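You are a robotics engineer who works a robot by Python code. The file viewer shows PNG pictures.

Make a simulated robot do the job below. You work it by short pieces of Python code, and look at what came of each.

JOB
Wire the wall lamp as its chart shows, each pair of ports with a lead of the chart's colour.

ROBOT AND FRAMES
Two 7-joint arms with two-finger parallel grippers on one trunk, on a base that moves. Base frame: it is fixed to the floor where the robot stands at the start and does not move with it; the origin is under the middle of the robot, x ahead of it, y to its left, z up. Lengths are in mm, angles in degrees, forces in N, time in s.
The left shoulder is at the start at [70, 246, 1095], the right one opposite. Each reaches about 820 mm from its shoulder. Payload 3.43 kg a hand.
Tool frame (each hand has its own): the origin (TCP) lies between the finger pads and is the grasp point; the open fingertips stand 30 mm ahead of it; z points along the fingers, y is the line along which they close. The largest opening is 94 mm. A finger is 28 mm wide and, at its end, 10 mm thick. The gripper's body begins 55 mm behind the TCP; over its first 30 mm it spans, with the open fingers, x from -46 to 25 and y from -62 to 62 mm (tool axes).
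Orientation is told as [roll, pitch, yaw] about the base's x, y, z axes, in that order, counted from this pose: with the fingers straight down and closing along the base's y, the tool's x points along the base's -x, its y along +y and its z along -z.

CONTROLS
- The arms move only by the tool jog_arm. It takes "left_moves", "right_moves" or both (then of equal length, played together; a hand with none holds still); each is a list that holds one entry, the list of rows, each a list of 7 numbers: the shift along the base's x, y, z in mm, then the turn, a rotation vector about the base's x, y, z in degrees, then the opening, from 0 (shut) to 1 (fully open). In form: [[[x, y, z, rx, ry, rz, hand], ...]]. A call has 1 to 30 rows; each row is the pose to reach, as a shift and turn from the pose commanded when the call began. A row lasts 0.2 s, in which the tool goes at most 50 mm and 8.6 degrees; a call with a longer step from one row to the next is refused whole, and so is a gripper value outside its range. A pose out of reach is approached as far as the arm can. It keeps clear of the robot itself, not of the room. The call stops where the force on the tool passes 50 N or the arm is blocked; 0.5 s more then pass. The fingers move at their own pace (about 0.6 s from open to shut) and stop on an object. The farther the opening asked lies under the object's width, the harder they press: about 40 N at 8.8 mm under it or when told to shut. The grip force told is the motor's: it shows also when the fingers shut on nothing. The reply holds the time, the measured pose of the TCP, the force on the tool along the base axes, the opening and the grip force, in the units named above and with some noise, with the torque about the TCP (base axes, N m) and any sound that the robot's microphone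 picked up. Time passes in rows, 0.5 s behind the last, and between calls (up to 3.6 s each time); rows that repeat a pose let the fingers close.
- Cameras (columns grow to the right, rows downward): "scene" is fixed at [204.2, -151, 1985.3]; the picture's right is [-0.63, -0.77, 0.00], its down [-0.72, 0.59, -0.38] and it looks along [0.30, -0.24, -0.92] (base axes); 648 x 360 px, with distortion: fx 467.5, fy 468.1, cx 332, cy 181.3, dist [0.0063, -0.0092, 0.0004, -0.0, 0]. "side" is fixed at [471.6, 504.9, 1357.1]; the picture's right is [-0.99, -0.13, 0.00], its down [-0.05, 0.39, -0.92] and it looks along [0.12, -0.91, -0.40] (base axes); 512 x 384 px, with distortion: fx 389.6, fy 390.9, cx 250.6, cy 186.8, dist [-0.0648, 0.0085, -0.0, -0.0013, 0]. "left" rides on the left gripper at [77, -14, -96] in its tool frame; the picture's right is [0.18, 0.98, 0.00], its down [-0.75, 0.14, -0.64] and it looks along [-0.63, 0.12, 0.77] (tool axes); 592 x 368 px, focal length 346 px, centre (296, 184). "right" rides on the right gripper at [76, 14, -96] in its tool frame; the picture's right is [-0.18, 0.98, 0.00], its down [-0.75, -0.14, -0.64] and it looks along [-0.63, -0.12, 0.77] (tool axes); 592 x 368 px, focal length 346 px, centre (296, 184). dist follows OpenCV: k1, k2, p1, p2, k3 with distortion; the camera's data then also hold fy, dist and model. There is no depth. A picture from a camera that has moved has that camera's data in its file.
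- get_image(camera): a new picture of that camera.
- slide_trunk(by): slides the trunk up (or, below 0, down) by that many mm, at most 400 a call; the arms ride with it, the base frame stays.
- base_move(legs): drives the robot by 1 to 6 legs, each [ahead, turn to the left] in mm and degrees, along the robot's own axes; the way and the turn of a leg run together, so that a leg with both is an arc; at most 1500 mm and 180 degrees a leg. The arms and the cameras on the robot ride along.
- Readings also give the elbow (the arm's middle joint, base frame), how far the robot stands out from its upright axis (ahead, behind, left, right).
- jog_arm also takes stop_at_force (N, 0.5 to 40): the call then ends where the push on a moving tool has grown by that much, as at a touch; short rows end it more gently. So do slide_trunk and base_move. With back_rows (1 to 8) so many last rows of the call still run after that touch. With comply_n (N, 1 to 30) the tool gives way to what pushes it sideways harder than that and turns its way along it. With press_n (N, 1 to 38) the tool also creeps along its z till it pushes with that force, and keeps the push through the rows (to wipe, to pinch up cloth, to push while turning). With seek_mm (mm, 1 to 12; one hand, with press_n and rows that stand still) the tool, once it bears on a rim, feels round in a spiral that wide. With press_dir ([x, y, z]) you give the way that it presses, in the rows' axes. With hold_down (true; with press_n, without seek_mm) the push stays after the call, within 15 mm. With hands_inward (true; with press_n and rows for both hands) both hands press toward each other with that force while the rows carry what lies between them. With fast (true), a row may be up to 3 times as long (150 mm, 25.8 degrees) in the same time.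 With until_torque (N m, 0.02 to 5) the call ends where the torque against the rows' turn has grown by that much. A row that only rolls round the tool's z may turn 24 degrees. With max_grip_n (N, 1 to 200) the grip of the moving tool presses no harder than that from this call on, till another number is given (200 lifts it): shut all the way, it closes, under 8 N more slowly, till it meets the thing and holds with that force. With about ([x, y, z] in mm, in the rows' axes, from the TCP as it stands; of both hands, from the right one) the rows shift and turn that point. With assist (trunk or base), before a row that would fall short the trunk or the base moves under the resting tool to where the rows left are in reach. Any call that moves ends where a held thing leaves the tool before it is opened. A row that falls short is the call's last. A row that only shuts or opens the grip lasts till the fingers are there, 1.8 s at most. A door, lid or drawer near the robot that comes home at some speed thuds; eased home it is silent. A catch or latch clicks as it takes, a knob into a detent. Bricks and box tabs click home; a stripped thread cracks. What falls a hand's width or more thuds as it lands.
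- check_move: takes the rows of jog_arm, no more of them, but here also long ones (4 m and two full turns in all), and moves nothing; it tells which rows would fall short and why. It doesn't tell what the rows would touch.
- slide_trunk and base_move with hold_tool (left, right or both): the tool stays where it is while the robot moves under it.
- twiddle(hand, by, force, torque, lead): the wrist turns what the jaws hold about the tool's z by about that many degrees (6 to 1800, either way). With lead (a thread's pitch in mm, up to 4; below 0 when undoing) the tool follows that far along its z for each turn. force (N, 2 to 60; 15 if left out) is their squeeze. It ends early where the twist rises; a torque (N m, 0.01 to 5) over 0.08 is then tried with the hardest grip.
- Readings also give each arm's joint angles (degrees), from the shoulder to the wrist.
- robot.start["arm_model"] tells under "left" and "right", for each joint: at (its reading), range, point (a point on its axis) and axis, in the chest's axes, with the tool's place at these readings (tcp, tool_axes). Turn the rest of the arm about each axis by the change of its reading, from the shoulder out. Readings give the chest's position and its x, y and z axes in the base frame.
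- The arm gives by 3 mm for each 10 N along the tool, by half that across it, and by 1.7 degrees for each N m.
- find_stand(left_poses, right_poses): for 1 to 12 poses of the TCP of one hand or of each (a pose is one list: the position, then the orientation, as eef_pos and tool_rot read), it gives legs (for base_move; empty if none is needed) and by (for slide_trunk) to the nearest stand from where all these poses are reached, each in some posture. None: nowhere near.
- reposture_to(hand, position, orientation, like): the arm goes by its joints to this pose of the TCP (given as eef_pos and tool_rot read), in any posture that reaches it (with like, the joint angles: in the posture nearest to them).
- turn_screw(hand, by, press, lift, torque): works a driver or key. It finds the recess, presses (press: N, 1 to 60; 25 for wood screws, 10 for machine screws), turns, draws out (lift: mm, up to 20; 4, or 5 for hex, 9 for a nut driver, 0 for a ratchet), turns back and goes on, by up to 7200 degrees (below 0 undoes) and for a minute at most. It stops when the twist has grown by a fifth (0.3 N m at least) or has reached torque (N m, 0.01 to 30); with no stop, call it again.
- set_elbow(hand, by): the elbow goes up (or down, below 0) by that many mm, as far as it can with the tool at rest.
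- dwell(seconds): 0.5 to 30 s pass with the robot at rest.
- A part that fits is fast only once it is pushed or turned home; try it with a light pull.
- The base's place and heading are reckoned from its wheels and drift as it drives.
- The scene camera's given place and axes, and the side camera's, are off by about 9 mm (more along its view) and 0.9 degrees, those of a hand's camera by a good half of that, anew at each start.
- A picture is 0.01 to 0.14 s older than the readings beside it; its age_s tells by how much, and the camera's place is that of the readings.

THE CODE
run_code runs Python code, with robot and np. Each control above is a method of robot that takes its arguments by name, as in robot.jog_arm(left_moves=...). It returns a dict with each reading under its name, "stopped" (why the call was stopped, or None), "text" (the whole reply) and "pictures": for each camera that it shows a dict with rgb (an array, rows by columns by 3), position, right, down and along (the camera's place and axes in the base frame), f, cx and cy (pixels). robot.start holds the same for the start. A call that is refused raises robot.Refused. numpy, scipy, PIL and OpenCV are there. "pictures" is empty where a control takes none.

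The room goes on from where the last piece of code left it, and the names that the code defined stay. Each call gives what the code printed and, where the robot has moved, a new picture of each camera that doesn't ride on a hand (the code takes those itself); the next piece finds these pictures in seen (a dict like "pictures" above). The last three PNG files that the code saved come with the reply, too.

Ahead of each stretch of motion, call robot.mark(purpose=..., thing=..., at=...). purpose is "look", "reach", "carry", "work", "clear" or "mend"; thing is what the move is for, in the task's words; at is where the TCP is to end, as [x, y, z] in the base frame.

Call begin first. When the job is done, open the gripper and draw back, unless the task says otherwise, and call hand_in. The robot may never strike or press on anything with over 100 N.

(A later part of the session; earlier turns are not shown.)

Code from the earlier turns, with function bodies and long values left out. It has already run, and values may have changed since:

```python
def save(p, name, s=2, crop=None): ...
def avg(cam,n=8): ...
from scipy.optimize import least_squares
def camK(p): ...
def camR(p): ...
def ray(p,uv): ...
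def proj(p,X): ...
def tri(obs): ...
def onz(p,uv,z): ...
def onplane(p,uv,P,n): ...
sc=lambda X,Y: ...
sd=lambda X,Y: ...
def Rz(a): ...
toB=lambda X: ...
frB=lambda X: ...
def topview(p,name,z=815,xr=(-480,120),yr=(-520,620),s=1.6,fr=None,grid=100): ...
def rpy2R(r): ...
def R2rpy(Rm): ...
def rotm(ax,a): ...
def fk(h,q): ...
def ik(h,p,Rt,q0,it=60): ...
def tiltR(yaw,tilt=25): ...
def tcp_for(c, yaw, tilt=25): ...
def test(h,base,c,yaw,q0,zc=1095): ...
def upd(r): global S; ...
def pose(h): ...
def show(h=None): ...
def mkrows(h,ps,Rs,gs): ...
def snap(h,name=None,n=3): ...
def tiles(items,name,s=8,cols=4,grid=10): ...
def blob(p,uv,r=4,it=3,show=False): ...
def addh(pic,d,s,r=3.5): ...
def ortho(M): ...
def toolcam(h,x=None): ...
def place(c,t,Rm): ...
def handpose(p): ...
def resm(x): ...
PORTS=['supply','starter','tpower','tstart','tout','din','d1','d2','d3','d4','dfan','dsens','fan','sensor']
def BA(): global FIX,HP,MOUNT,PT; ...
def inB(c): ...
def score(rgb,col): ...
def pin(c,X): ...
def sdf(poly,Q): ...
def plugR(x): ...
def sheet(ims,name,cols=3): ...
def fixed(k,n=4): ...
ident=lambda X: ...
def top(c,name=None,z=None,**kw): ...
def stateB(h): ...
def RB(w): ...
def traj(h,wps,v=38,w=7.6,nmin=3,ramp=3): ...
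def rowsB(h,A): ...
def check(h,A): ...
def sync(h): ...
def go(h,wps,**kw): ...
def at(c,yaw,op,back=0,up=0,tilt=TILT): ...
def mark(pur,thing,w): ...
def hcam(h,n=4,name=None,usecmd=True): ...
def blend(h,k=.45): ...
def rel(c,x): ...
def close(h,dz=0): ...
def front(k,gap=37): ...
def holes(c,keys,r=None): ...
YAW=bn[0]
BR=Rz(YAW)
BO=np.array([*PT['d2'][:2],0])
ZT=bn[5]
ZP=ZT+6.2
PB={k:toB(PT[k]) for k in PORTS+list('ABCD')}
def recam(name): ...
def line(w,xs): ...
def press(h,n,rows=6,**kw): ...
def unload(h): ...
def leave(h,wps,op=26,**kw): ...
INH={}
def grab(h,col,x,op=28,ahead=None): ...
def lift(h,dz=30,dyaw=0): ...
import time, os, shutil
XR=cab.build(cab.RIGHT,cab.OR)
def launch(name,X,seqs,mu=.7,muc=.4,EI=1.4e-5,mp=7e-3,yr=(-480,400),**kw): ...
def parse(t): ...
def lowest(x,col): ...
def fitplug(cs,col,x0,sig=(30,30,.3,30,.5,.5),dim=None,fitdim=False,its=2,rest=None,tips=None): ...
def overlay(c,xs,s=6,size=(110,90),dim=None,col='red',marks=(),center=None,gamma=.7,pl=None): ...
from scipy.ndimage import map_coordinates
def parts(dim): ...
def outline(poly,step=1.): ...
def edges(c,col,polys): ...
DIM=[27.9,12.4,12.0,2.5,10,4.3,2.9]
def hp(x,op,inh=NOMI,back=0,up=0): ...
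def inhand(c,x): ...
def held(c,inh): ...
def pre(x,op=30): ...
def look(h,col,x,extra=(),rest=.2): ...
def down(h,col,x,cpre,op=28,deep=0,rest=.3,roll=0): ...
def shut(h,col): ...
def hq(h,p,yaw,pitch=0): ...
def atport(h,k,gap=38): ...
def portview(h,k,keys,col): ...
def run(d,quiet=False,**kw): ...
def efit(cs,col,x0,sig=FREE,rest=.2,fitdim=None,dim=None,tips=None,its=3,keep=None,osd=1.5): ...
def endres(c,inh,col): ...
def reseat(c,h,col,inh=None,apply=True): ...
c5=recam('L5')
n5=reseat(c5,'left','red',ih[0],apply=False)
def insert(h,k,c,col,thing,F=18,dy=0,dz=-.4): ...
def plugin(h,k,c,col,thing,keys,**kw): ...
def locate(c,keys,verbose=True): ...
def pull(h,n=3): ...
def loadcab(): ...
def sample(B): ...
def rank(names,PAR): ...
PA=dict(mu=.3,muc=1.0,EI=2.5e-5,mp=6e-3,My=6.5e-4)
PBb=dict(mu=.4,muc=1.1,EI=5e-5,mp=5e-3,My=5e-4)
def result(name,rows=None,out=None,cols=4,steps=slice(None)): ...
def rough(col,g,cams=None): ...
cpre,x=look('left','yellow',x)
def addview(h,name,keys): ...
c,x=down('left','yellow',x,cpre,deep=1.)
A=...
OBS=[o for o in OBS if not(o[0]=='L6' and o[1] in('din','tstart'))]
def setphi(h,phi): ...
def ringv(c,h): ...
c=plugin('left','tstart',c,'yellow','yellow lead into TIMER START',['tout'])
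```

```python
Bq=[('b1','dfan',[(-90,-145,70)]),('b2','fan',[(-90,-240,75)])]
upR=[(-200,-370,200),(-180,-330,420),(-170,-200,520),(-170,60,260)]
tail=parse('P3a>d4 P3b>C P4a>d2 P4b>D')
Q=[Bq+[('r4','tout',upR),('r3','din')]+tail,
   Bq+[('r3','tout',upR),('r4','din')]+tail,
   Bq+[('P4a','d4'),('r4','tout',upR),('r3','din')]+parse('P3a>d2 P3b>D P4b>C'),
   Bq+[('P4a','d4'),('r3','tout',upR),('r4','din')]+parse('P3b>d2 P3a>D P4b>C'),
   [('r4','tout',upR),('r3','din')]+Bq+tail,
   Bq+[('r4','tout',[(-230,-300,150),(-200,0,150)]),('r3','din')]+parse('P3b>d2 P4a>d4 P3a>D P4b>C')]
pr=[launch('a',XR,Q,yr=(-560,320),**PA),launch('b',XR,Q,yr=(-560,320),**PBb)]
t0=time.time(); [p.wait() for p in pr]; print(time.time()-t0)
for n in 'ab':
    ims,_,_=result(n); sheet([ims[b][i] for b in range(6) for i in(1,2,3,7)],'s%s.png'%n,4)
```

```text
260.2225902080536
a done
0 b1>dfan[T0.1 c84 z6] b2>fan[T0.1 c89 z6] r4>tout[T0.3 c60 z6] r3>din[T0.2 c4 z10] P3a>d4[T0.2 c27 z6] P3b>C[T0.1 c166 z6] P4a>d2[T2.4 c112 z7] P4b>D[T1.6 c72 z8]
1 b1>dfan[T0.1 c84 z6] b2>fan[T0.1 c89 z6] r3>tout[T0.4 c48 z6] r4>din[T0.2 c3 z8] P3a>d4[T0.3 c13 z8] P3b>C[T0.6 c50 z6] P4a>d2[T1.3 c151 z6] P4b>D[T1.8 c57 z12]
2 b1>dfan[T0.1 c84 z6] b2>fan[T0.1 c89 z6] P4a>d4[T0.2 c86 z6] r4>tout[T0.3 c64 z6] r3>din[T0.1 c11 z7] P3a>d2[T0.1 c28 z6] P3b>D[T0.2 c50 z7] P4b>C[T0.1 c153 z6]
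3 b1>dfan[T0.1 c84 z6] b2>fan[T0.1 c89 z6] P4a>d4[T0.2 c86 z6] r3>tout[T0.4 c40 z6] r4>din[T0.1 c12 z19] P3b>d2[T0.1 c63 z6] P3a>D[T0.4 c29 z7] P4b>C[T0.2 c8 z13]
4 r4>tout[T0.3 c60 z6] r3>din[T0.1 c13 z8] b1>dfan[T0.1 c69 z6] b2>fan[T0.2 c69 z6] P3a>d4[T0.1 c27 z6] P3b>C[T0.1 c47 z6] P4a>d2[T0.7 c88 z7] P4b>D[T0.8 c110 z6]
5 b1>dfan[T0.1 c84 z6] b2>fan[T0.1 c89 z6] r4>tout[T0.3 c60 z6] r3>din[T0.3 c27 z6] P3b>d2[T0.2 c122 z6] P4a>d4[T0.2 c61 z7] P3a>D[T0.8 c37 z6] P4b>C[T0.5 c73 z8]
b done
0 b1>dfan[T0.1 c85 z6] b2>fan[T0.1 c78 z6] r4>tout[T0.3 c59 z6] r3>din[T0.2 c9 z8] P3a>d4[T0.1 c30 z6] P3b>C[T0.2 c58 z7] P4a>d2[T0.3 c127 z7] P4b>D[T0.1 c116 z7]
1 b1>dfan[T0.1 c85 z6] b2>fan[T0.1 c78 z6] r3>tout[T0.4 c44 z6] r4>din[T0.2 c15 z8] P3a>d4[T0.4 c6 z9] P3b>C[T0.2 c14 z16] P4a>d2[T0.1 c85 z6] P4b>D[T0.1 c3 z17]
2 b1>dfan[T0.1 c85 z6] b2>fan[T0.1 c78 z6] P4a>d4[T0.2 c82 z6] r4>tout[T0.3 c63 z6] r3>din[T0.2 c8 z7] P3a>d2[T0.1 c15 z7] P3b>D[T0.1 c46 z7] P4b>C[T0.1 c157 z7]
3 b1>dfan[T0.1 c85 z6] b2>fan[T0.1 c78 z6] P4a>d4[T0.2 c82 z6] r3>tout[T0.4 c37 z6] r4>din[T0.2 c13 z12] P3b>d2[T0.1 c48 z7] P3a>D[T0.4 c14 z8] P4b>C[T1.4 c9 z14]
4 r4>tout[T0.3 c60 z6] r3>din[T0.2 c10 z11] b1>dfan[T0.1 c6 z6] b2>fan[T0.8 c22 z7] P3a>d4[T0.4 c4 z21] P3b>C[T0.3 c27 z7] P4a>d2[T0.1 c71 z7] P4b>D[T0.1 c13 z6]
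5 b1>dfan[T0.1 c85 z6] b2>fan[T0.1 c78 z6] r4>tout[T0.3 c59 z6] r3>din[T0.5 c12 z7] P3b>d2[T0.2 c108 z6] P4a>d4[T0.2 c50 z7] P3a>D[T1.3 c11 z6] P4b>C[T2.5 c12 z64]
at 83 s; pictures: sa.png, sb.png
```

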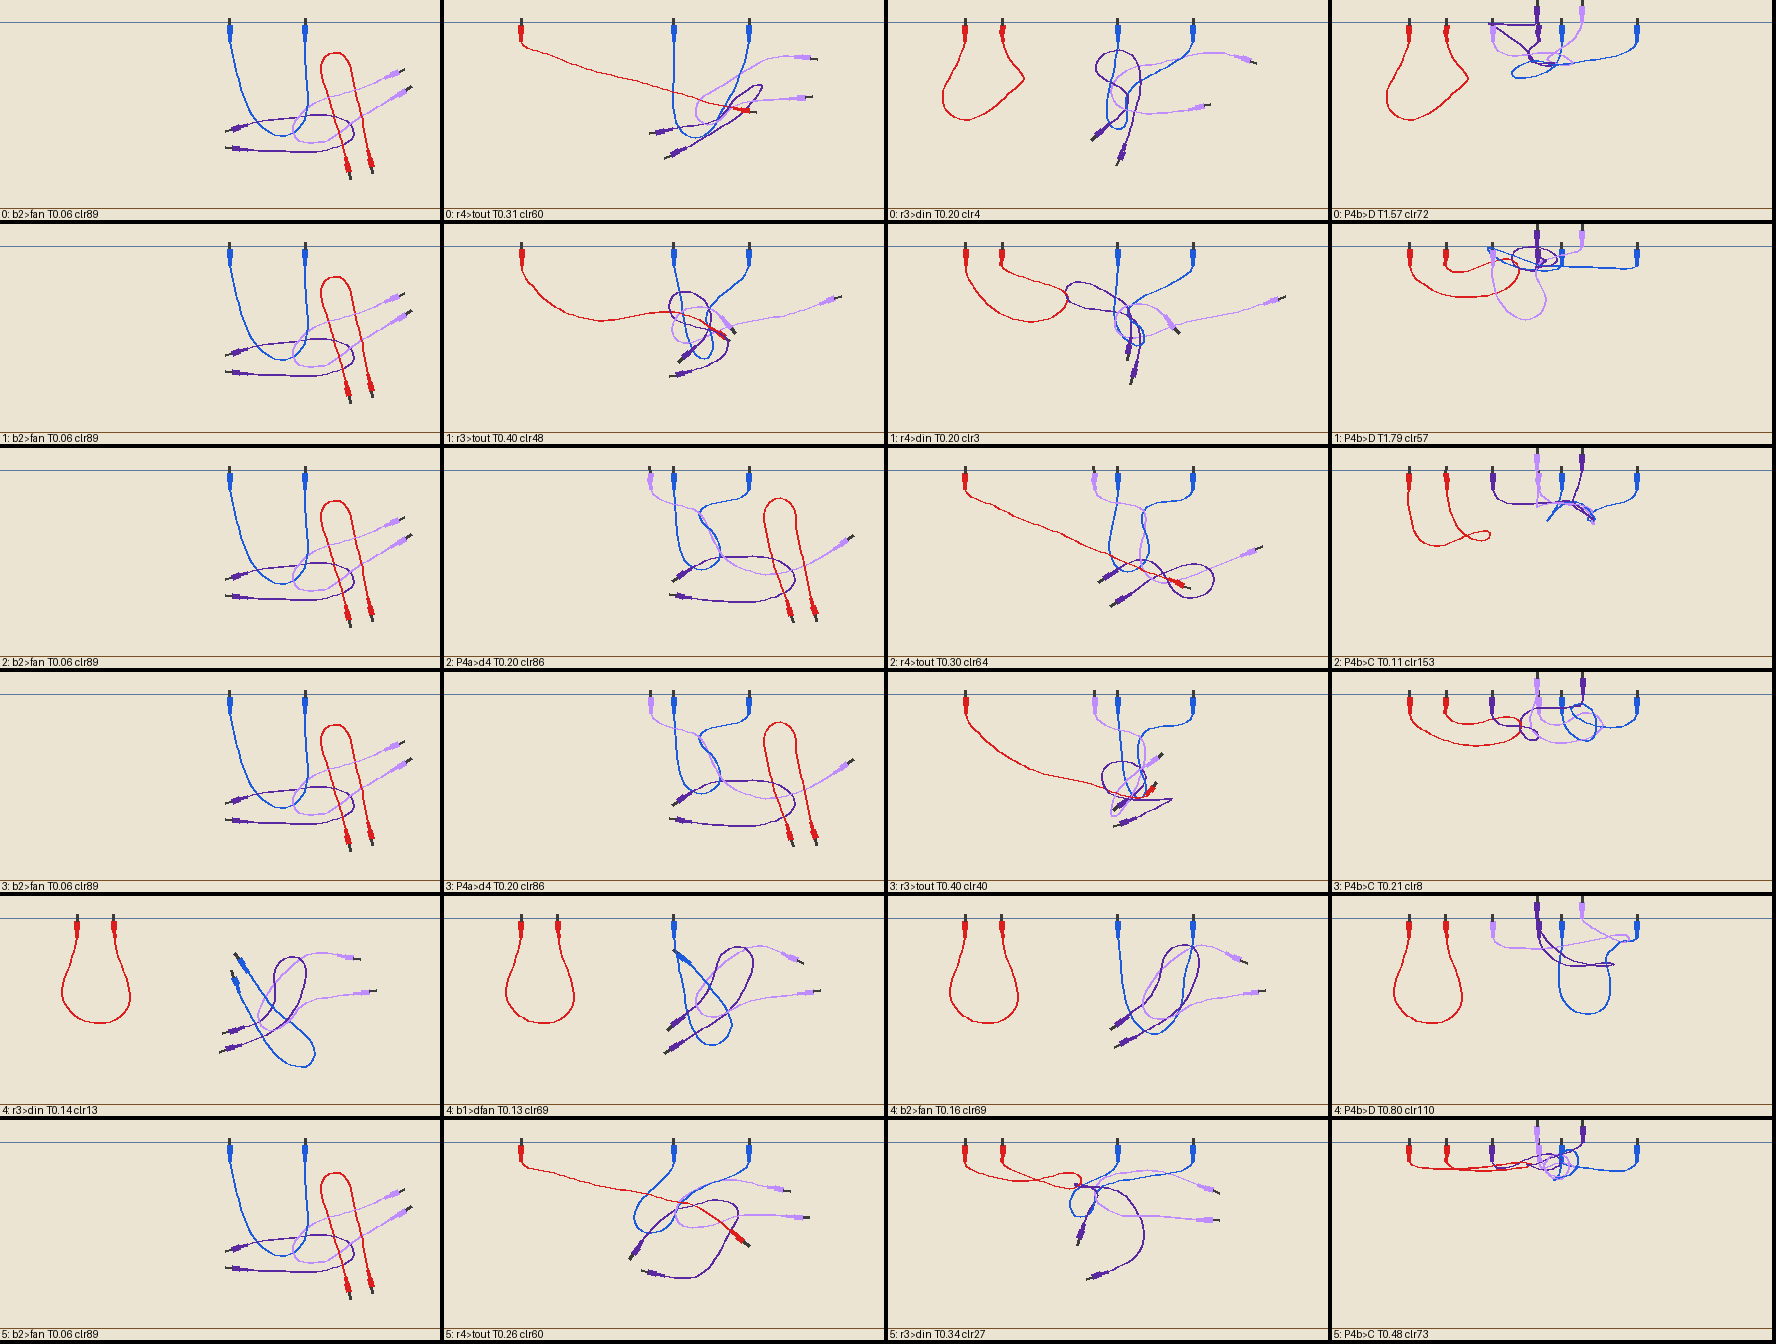

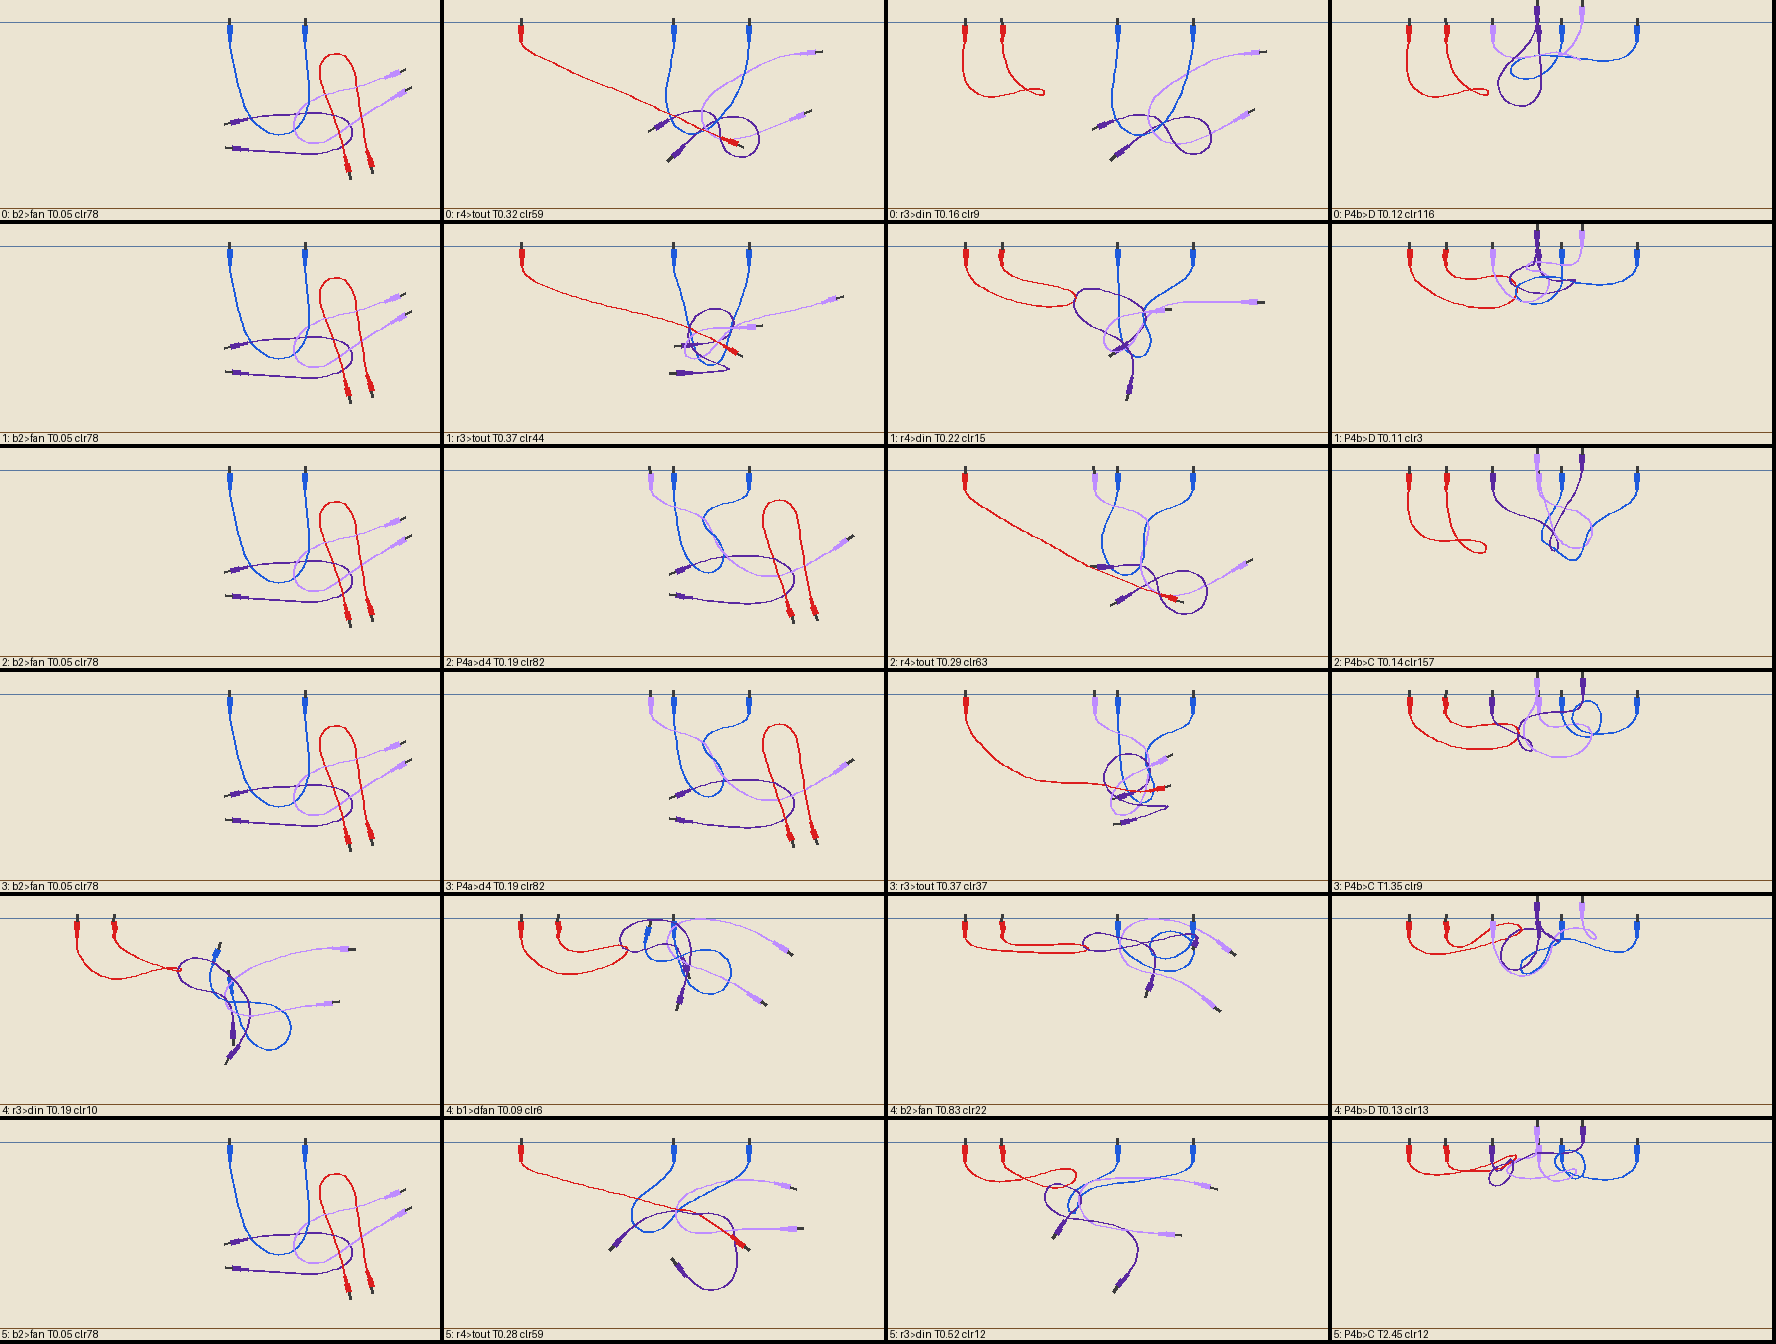

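```python
unload('left'); sync('right')
x=rough('blue',(-130,-151,38))
AL=leave('left',[[-190,430,1010,-75,12,0,94]]); AR=traj('right',[pre(x)],v=24)
check('left',AL); check('right',AR)
mark('reach','blue lead',hp(x,28)); run({'left':AL,'right':AR}); blend('left'); blend('right')
cpre,x=look('right','blue',x)
save(hcam('left'),'left.png',2.5)
```

```text
rough [-131.29 -153.8   824.98   38.18   -0.     -0.  ] 0.09
16 every row is in reach
14 every row is in reach
left err [-2.9  0.3 -1. ] [0.5 0.1 0.3]
left B [-192.9  430.3 1009. ] rpyB [ -0.  -11.5 -74.7] F(B) [ 0.5 -0.3 -1. ] open 91.9 grip 0.0 q [127, 81, 67, 111, -35, -112, -8]
t 88.0 stopped None
right err [-1.2  1.  -0.2] [0.  0.1 0.1]
right B [-150.2 -166.8  907.1] rpyB [  0.1 -19.9  38.3] F(B) [ 0.1 -0.5 -0.6] open 29.7 grip 0.0 q [101, 72, 76, 120, -71, -77, 32]
t 88.0 stopped None
plug [-132.11 -152.93  824.95   39.21   -0.34   -1.64] rms 0.22 sd [0.34 0.2  0.48 0.34 1.75 1.68] n [124, 25]
at 88 s; pictures: scene, side, right.png, t.png, left.png
```

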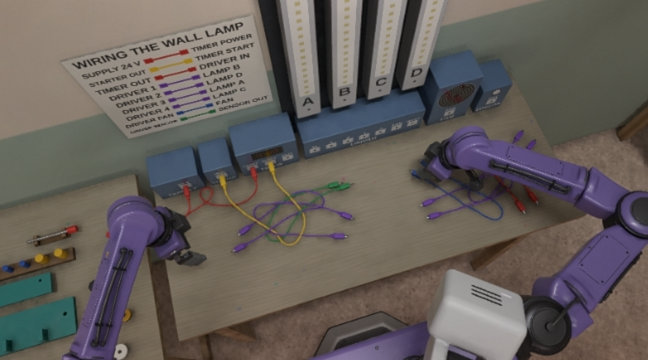

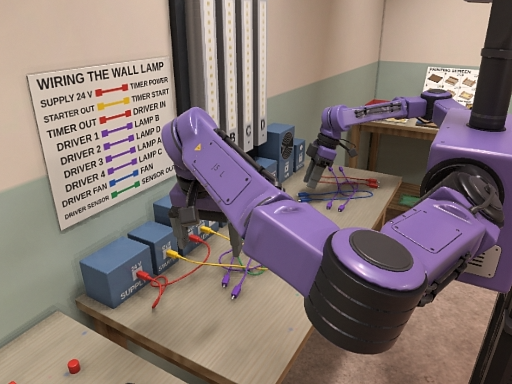

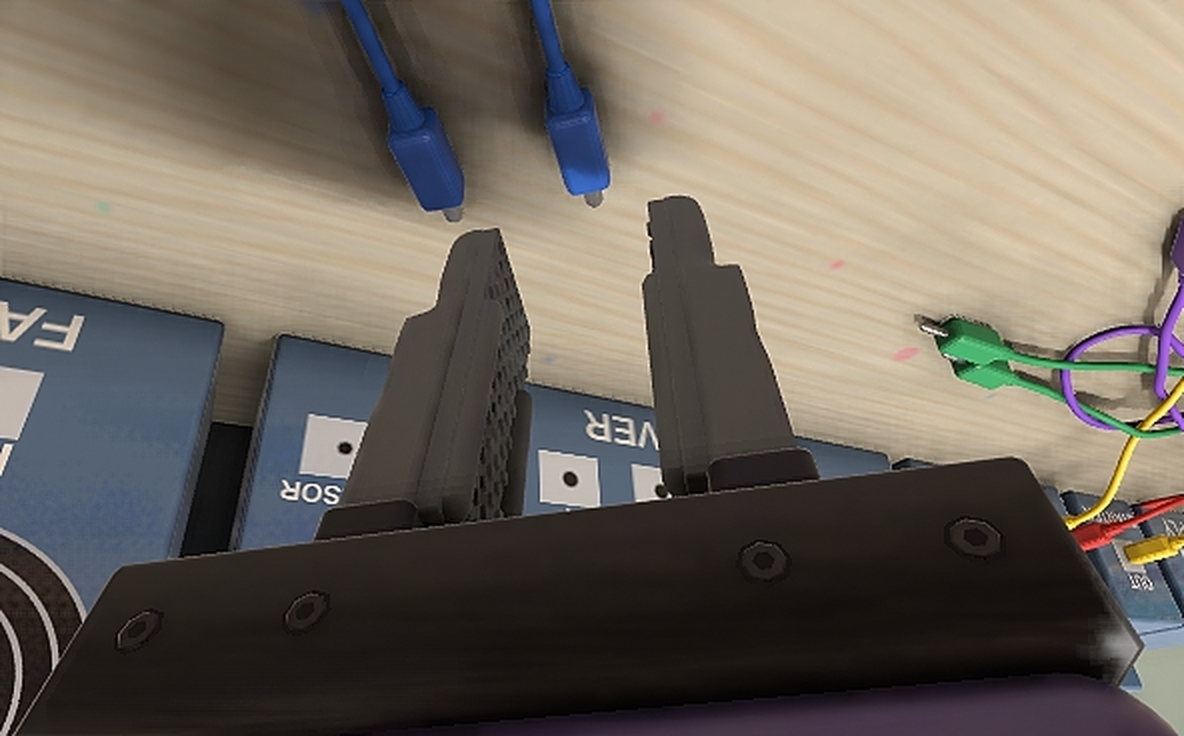

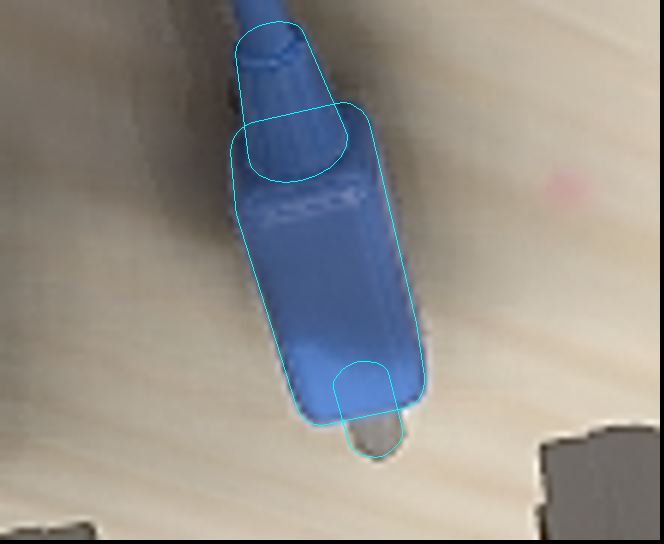

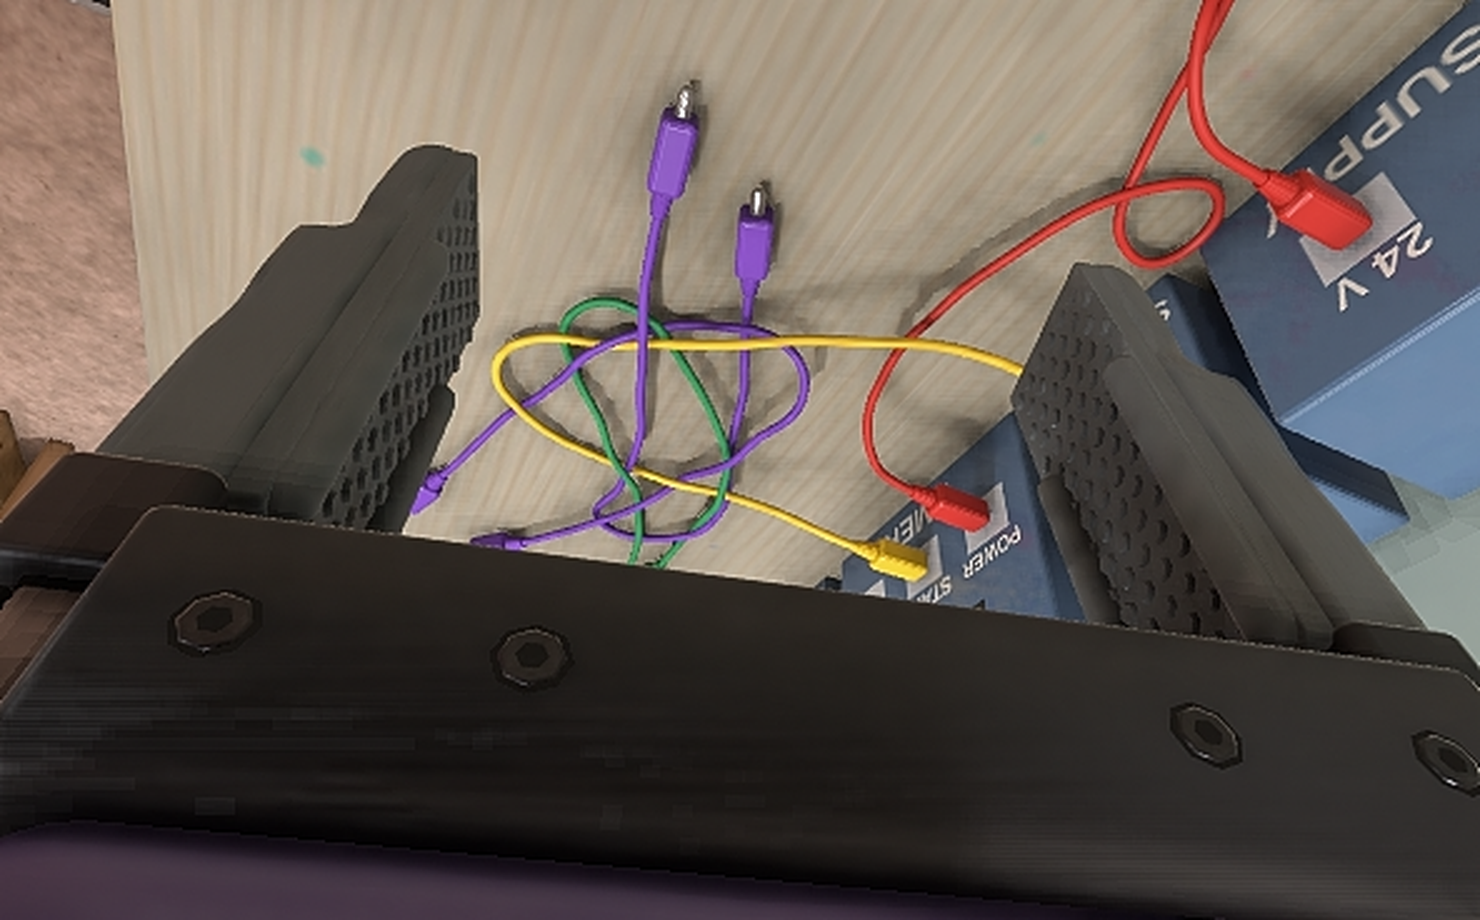

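```python
addview('right','R3',['dsens','d4'])
x[4:]=0
c,x=down('right','blue',x,cpre)
if shut('right','blue'):
    tgt=atport('right','dfan')
    A=traj('right',[hq('right',[-122,-148,852],34),hq('right',[-72,-140,868],8),tgt],v=24,w=7)
    mark('carry','blue lead',tgt); run({'right':A}); blend('right')
    reseat(hcam('right'),'right','blue',apply=False); addview('right','R4',['d4','d3','dsens']); c,d=portview('right','dfan',['d4','d3','dsens'],'blue')
```

```text
dsens [177.1 225.8] [-0.    3.73 -0.09]
d4 [285.3 239.6] [ 0.    0.9  -0.36]
plug [-133.64 -153.55  824.87   39.15   -0.22   -2.49] rms 0.35 sd [0.41 0.25 0.39 0.21 0.89 0.92] offs [-0.36  2.35] | in hand [-0.99 29.44 20.09] side 0.4 skew -0.0 F [-0.5, 1.0, 0.1] None
opening 11.4 39.9
right err [ 0.2 -2.   0.6] [-0.2 -0.1  0.3]
right B [ -48.8 -140.9  891.7] rpyB [ -0.2 -20.2   0.4] F(B) [-0.6 -0.1 -0.2] open 11.4 grip 40.1 q [99, 49, 74, 98, -79, -80, 75]
t 92.9 stopped None
end residuals [ 0.07 -0.94] (9, 4) -> [-1.19 29.32 21.23]
d4 [397.4 164.8] [ 0.   -0.62 -2.08]
d3 [492.2 151.3] [-0.   -0.16 -2.26]
dsens [220.3 187.7] [-0.   -3.9  -3.84]
tcp by holes [ -45.07 -138.58  891.86] shift [3.98 1.85 0.23] res [-1.1 -0.8  0.4 -0.8  0.7  1.8]
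plug [ -33.99 -138.61  864.57    0.29    0.07   -0.17] tip-hole [-10.95   0.43   0.83]
at 93 s; pictures: scene, side, g.png, right.png, t.png
```

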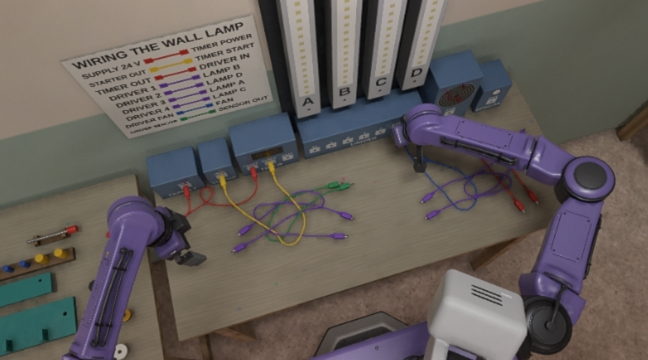

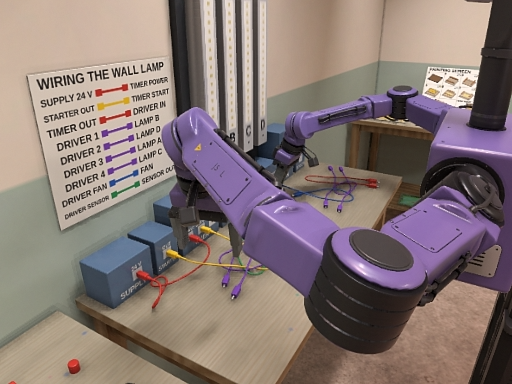

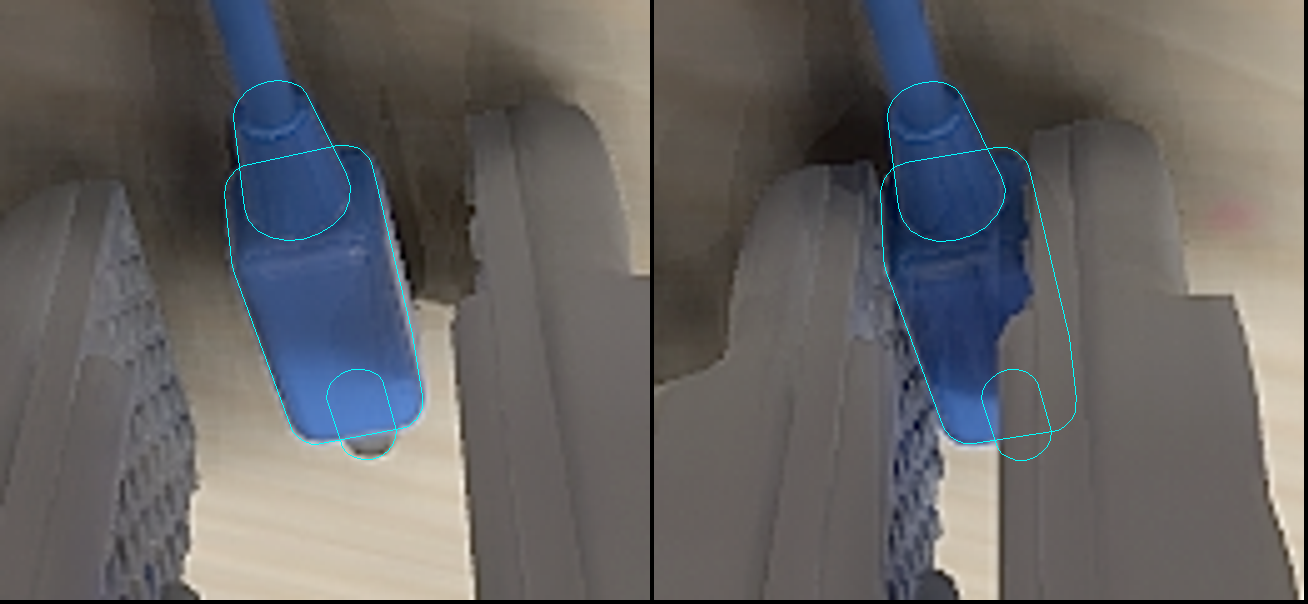

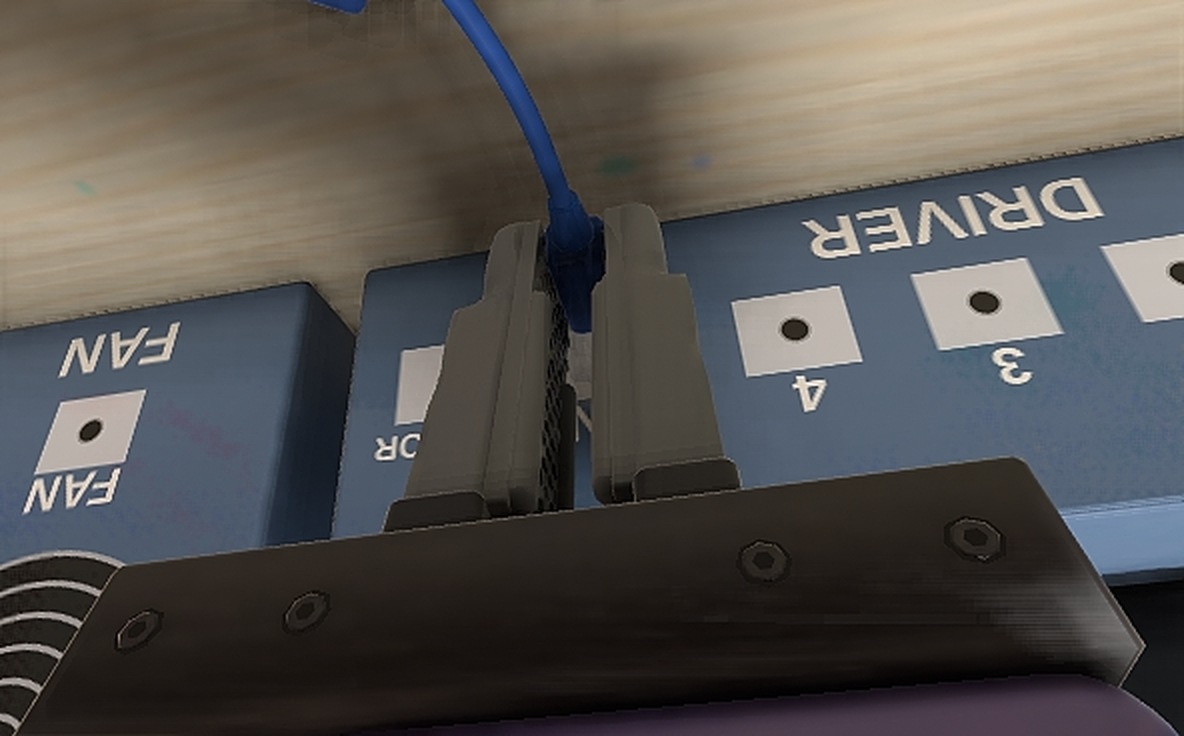

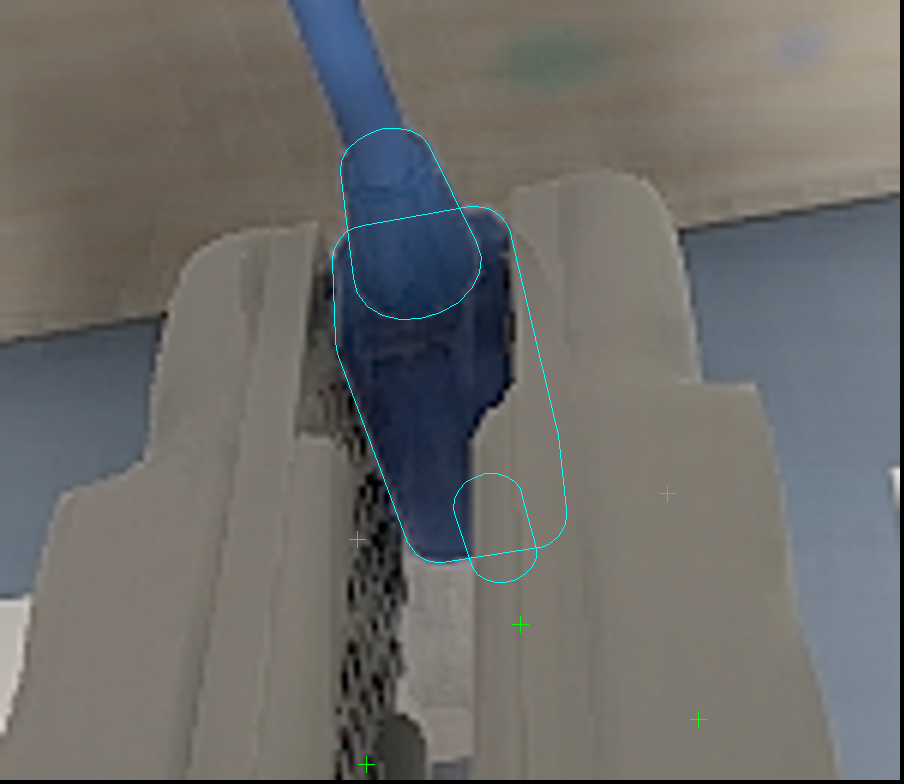

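```python
def findhole(c,k):
    u=pin(c,PB[k]); D=np.linalg.norm(PB[k]-c['position']); s=346/D
    if not(12<u[0]<580 and 10<u[1]<355): return None
    g=c['rgb'].astype(float).mean(2); best=None; pc=np.array([[0,np.cos(a),np.sin(a)] for a in np.radians(np.arange(0,360,22.5))])
    ring=pin(c,PB[k]+pc*5.6)-u; inn=pin(c,PB[k]+pc*1.1)-u; sm=lambda P:map_coordinates(g,[P[...,1]-.5,P[...,0]-.5],order=1,mode='nearest')
    R_=int(4.5*s); G=np.mgrid[-R_:R_+1,-R_:R_+1].reshape(2,-1).T+u
    sc_=sm(G[:,None]+ring).min(1)/(sm(G[:,None]+inn).max(1)+8); i=sc_.argmax()
    if sc_[i]<1.7: return None
    return blob(c,G[i],5.2*s,4)
def holes(c,keys=None):
    out={}
    for k in keys or PB:
        b=findhole(c,k)
        if b is None: continue
        X=onplane(c,b,PB[k],np.array([1.,0,0])); out[k]=(b,X-PB[k]); print(' ',k,b.round(1),(X-PB[k]).round(2))
    return out
def locate(c,keys=None,verbose=True):
    H={k:findhole(c,k) for k in(keys or PB)}; H={k:v for k,v in H.items() if v is not None}
    if not H: print('no hole seen'); return c['tcp']
    uv=np.array(list(H.values())); X=np.array([PB[k] for k in H])
    so=least_squares(lambda d:np.r_[((pin({**c,'position':c['position']+d},X)-uv)/.4).ravel(),d/1.3],np.zeros(3))
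    if verbose: print('tcp by',list(H),(c['tcp']+so.x).round(2),'shift',so.x.round(2),'res',(so.fun[:-3]*.4).round(1))
    return c['tcp']+so.x
OBS=[o for o in OBS if o[0] not in('R3','R4','L6')]
for n in('R3','R4','L6'):
    print(n)
    for k,(b,_) in holes(recam(n)).items(): OBS.append((n,k,b,.3))
OBS+=[('R3','s4',np.array([52,104.]),.8),('R4','s4',np.array([42,93.5]),.8),('R3','s2',np.array([419,132.5]),1.)]
print(pin(recam('R3'),np.array([toB(PT['s4']),toB(PT['s2'])])),pin(recam('R4'),toB(PT['s4'])))
old={k:v.copy() for k,v in PB.items()}
bn=BA()
for k in PB: print(k,toB(PT[k]).round(1),end='; ')
```

```text
R3
  d4 [285.3 239.6] [ 0.    0.9  -0.36]
  dsens [172.8 224.2] [-0.    0.59 -0.86]
R4
  d3 [492.2 151.3] [-0.   -0.16 -2.26]
  d4 [397.4 164.8] [ 0.   -0.62 -2.08]
  fan [ 45.3 215.5] [ 0.   -2.49 -1.85]
L6
  tstart [430.6 169.7] [-0.   -1.55 -0.09]
  din [210.3 130.9] [ 0.   -0.71  0.01]
  d1 [113.5 113.8] [ 0.   -1.31  0.1 ]
  d2 [10.  95.5] [ 0.   -1.27  0.01]
[[ 49.95 104.63]
 [418.22 132.5 ]] [44.87 96.72]
cost 61.529927925343756 n 187
mount {'left': array([-9.09, -2.3 ,  2.69,  0.16, -0.57,  0.19]), 'right': array([ 1.17,  1.76, -1.99, -0.12,  0.2 ,  0.17])} +- [0.27 0.2  0.32 0.06 0.11 0.07 0.28 0.21 0.34 0.07 0.11 0.08]
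fix {'SC': array([ 5.65,  6.46, -9.24,  0.4 , -0.62, -0.57]), 'SD': array([ 3.61,  7.38, -0.15, -0.1 , -0.44, -0.15])} pre [ 4.03  2.62 -0.  ] scr [ 24.52 -62.62  38.66  21.23]
bench [ -23.02  796.46  863.38  834.45 1007.82  818.73] +- [0.09 0.56 0.44 1.01 0.97 0.59]
   SC tstart [0.38 1.08]
   SD dfan [-1.25 -0.3 ]
   SC dsens [0.41 0.84]
   SD dsens [2.57 0.59]
supply [  0.4 437.7 863.3]; starter [  0.1 343.  863.4]; tpower [ -0.  261.3 863.4]; tstart [  0.1 213.  863.3]; tout [ -0.3 165.2 863.4]; din [ -0.4  91.7 863.4]; d1 [ -0.6  45.4 863.4]; d2 [ -0.7  -0.5 863.4]; d3 [ -0.7 -46.2 863.3]; d4 [ -0.8 -92.3 863.3]; dfan [  -1.  -139.4  863.3]; dsens [  -0.9 -184.1  863.4]; fan [  -1.2 -291.2  863.5]; sensor [  -1.5 -416.4  863.4]; A [  37.6   88.5 1007.8]; B [  37.4   -1.5 1007.8]; C [  37.2  -91.4 1007.8]; D [  37.  -181.6 1007.8];
at 93 s; pictures: none, as the robot has not moved
```

```python
def setframe():
    global YAW,BR,BO,ZT,ZP,PB
    YAW=bn[0]; BR=Rz(YAW); BO=np.array([*PT['d2'][:2],0]); ZT=bn[5]; ZP=ZT+6.1
    PB={k:toB(PT[k]) for k in PORTS+list('ABCD')}
    ks=['din','d1','d2','d3','d4','dfan','dsens']; i=[0,1,2,3,4,6]; f=np.polyfit(i,[PB[ks[j]][1] for j in i],1)
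    for j,k in enumerate(ks): PB[k][1]=np.polyval(f,j)
    for k in PORTS: PB[k][0]=0; PB[k][2]=bn[2]
setframe()
print('red seated by model',held({'tcp':locate(recam('L5'))*0+[-26.6,261.6,890.95-.4],'R':rpy2R([0,-20,0])},n5),PB['tpower'])
print(INH['right']); INH['right']=np.array([-1.1,29.35,20.4])
c,d=portview('right','dfan',None,'blue')
c=plugin('right','dfan',c,'blue','blue lead into DRIVER FAN',None)
```

```text
tcp by ['starter', 'tstart', 'tout'] [-51.81 263.46 890.66] shift [-0.31 -0.44 -0.63] res [ 0.  -0.  -0.1 -0.   0.1  0. ]
red seated by model [-14.77 261.6  863.06   0.     0.1    0.  ] [  0.   261.86 863.38]
[-0.99 29.44 20.09]
tcp by ['d3', 'd4', 'fan'] [ -47.57 -139.53  892.37] shift [0.49 0.47 0.74] res [-0.   0.3  0.1  0.2 -0.1 -0.5]
plug [ -36.42 -139.54  865.2     0.41   -0.23   -0.17] tip-hole [-13.42  -1.71   1.73]
right err [-9.7 -1.3  2.9] [0.  0.5 0.1]
right B [ -25.5 -138.8  892. ] rpyB [  0.1 -19.9   0. ] F(B) [-6.7 -3.3  2.7] open 11.4 grip 40.6 q [98, 45, 74, 92, -77, -78, 72]
t 96.7 stopped stopped in row 14 (right hand): the force on the tool changed by as much as was asked; the commanded pose now lies on the row's line, as far along as the tool got
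['heard: snap', "stopped in row 14 (right hand): the force on the tool changed by as much as was asked; the commanded pose now lies on the row's line, as far along as the tool got"]
expected seat [ -25.9 -137.7  890.1]
tcp by ['d3', 'd4', 'dsens'] [ -25.58 -137.53  891.3 ] shift [ 0.08  0.84 -0.61] res [-0.1  0.1  0.2 -0.1 -0.  -0.1]
pull force [ 3.1 -5.4  3.1] X [ -25.9 -137.9  891.6]
tcp by ['d3', 'd4', 'dsens', 'fan'] [ -26.44 -137.11  890.87] shift [-0.43  0.3  -0.32] res [-0.2  0.2  0.2  0.   0.3  0.  -0.3 -0.3]
at 98 s; pictures: scene, side, t.png, right.png
```

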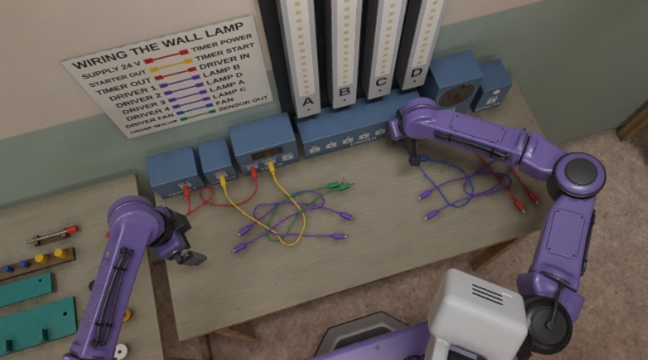

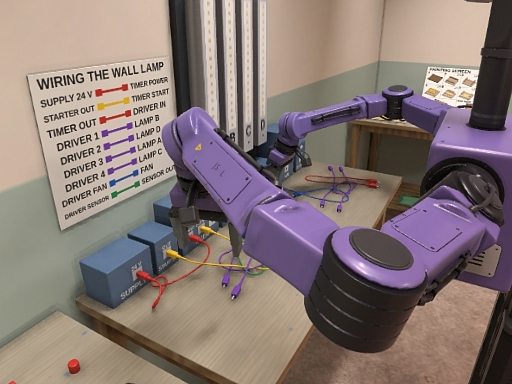

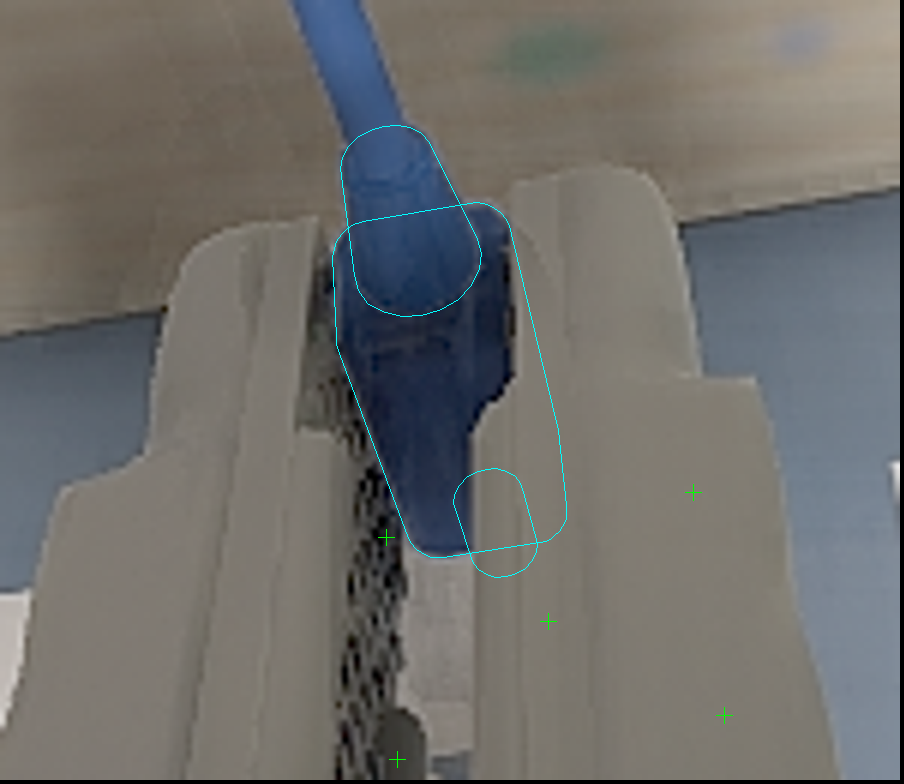

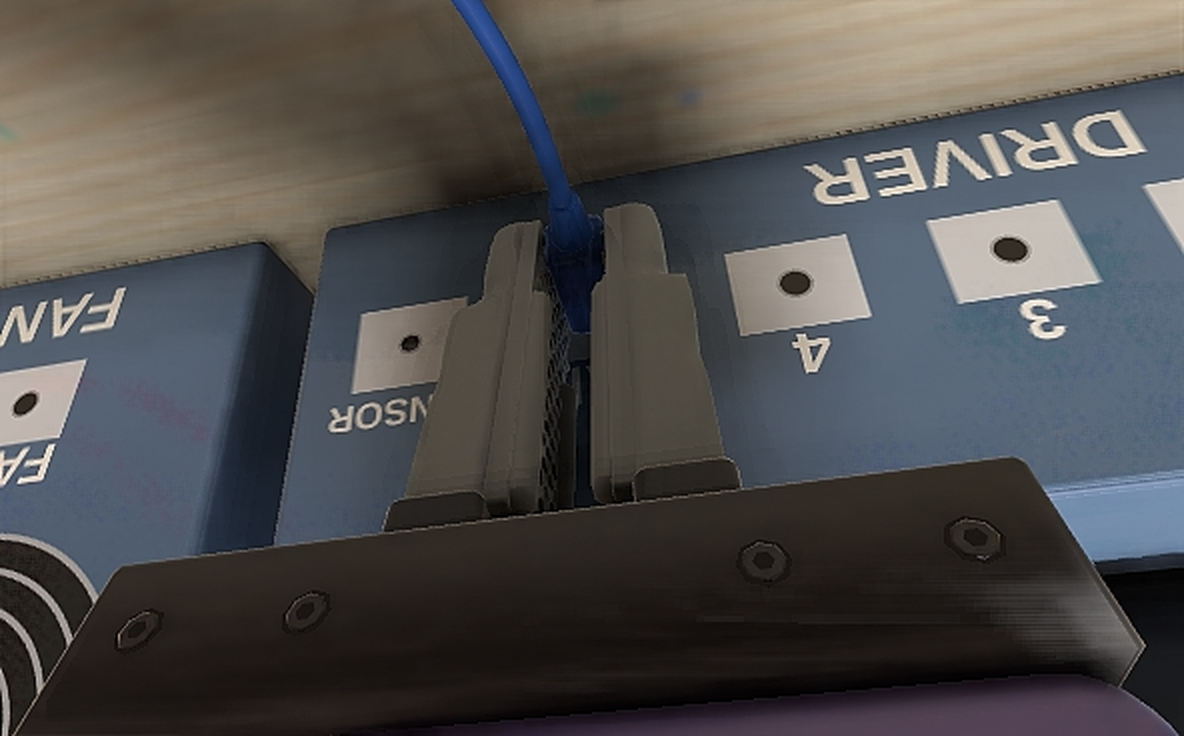

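```python
BIAS={'left':dict(dy=0,dz=-.3),'right':dict(dy=-.4,dz=.6)}
print(onz(recam('R4'),(172,5),ZT+12))
cs=fixed('SC'); cd=fixed('SD'); top(cs,'top.png',xr=(-400,50),yr=(-560,100),s=2.2,grid=50); save(cd,'side.png',8,crop=(250,150,400,230))
```

```text
[ -84.84 -175.58  830.73]
at 98 s; pictures: top.png, side.png
```

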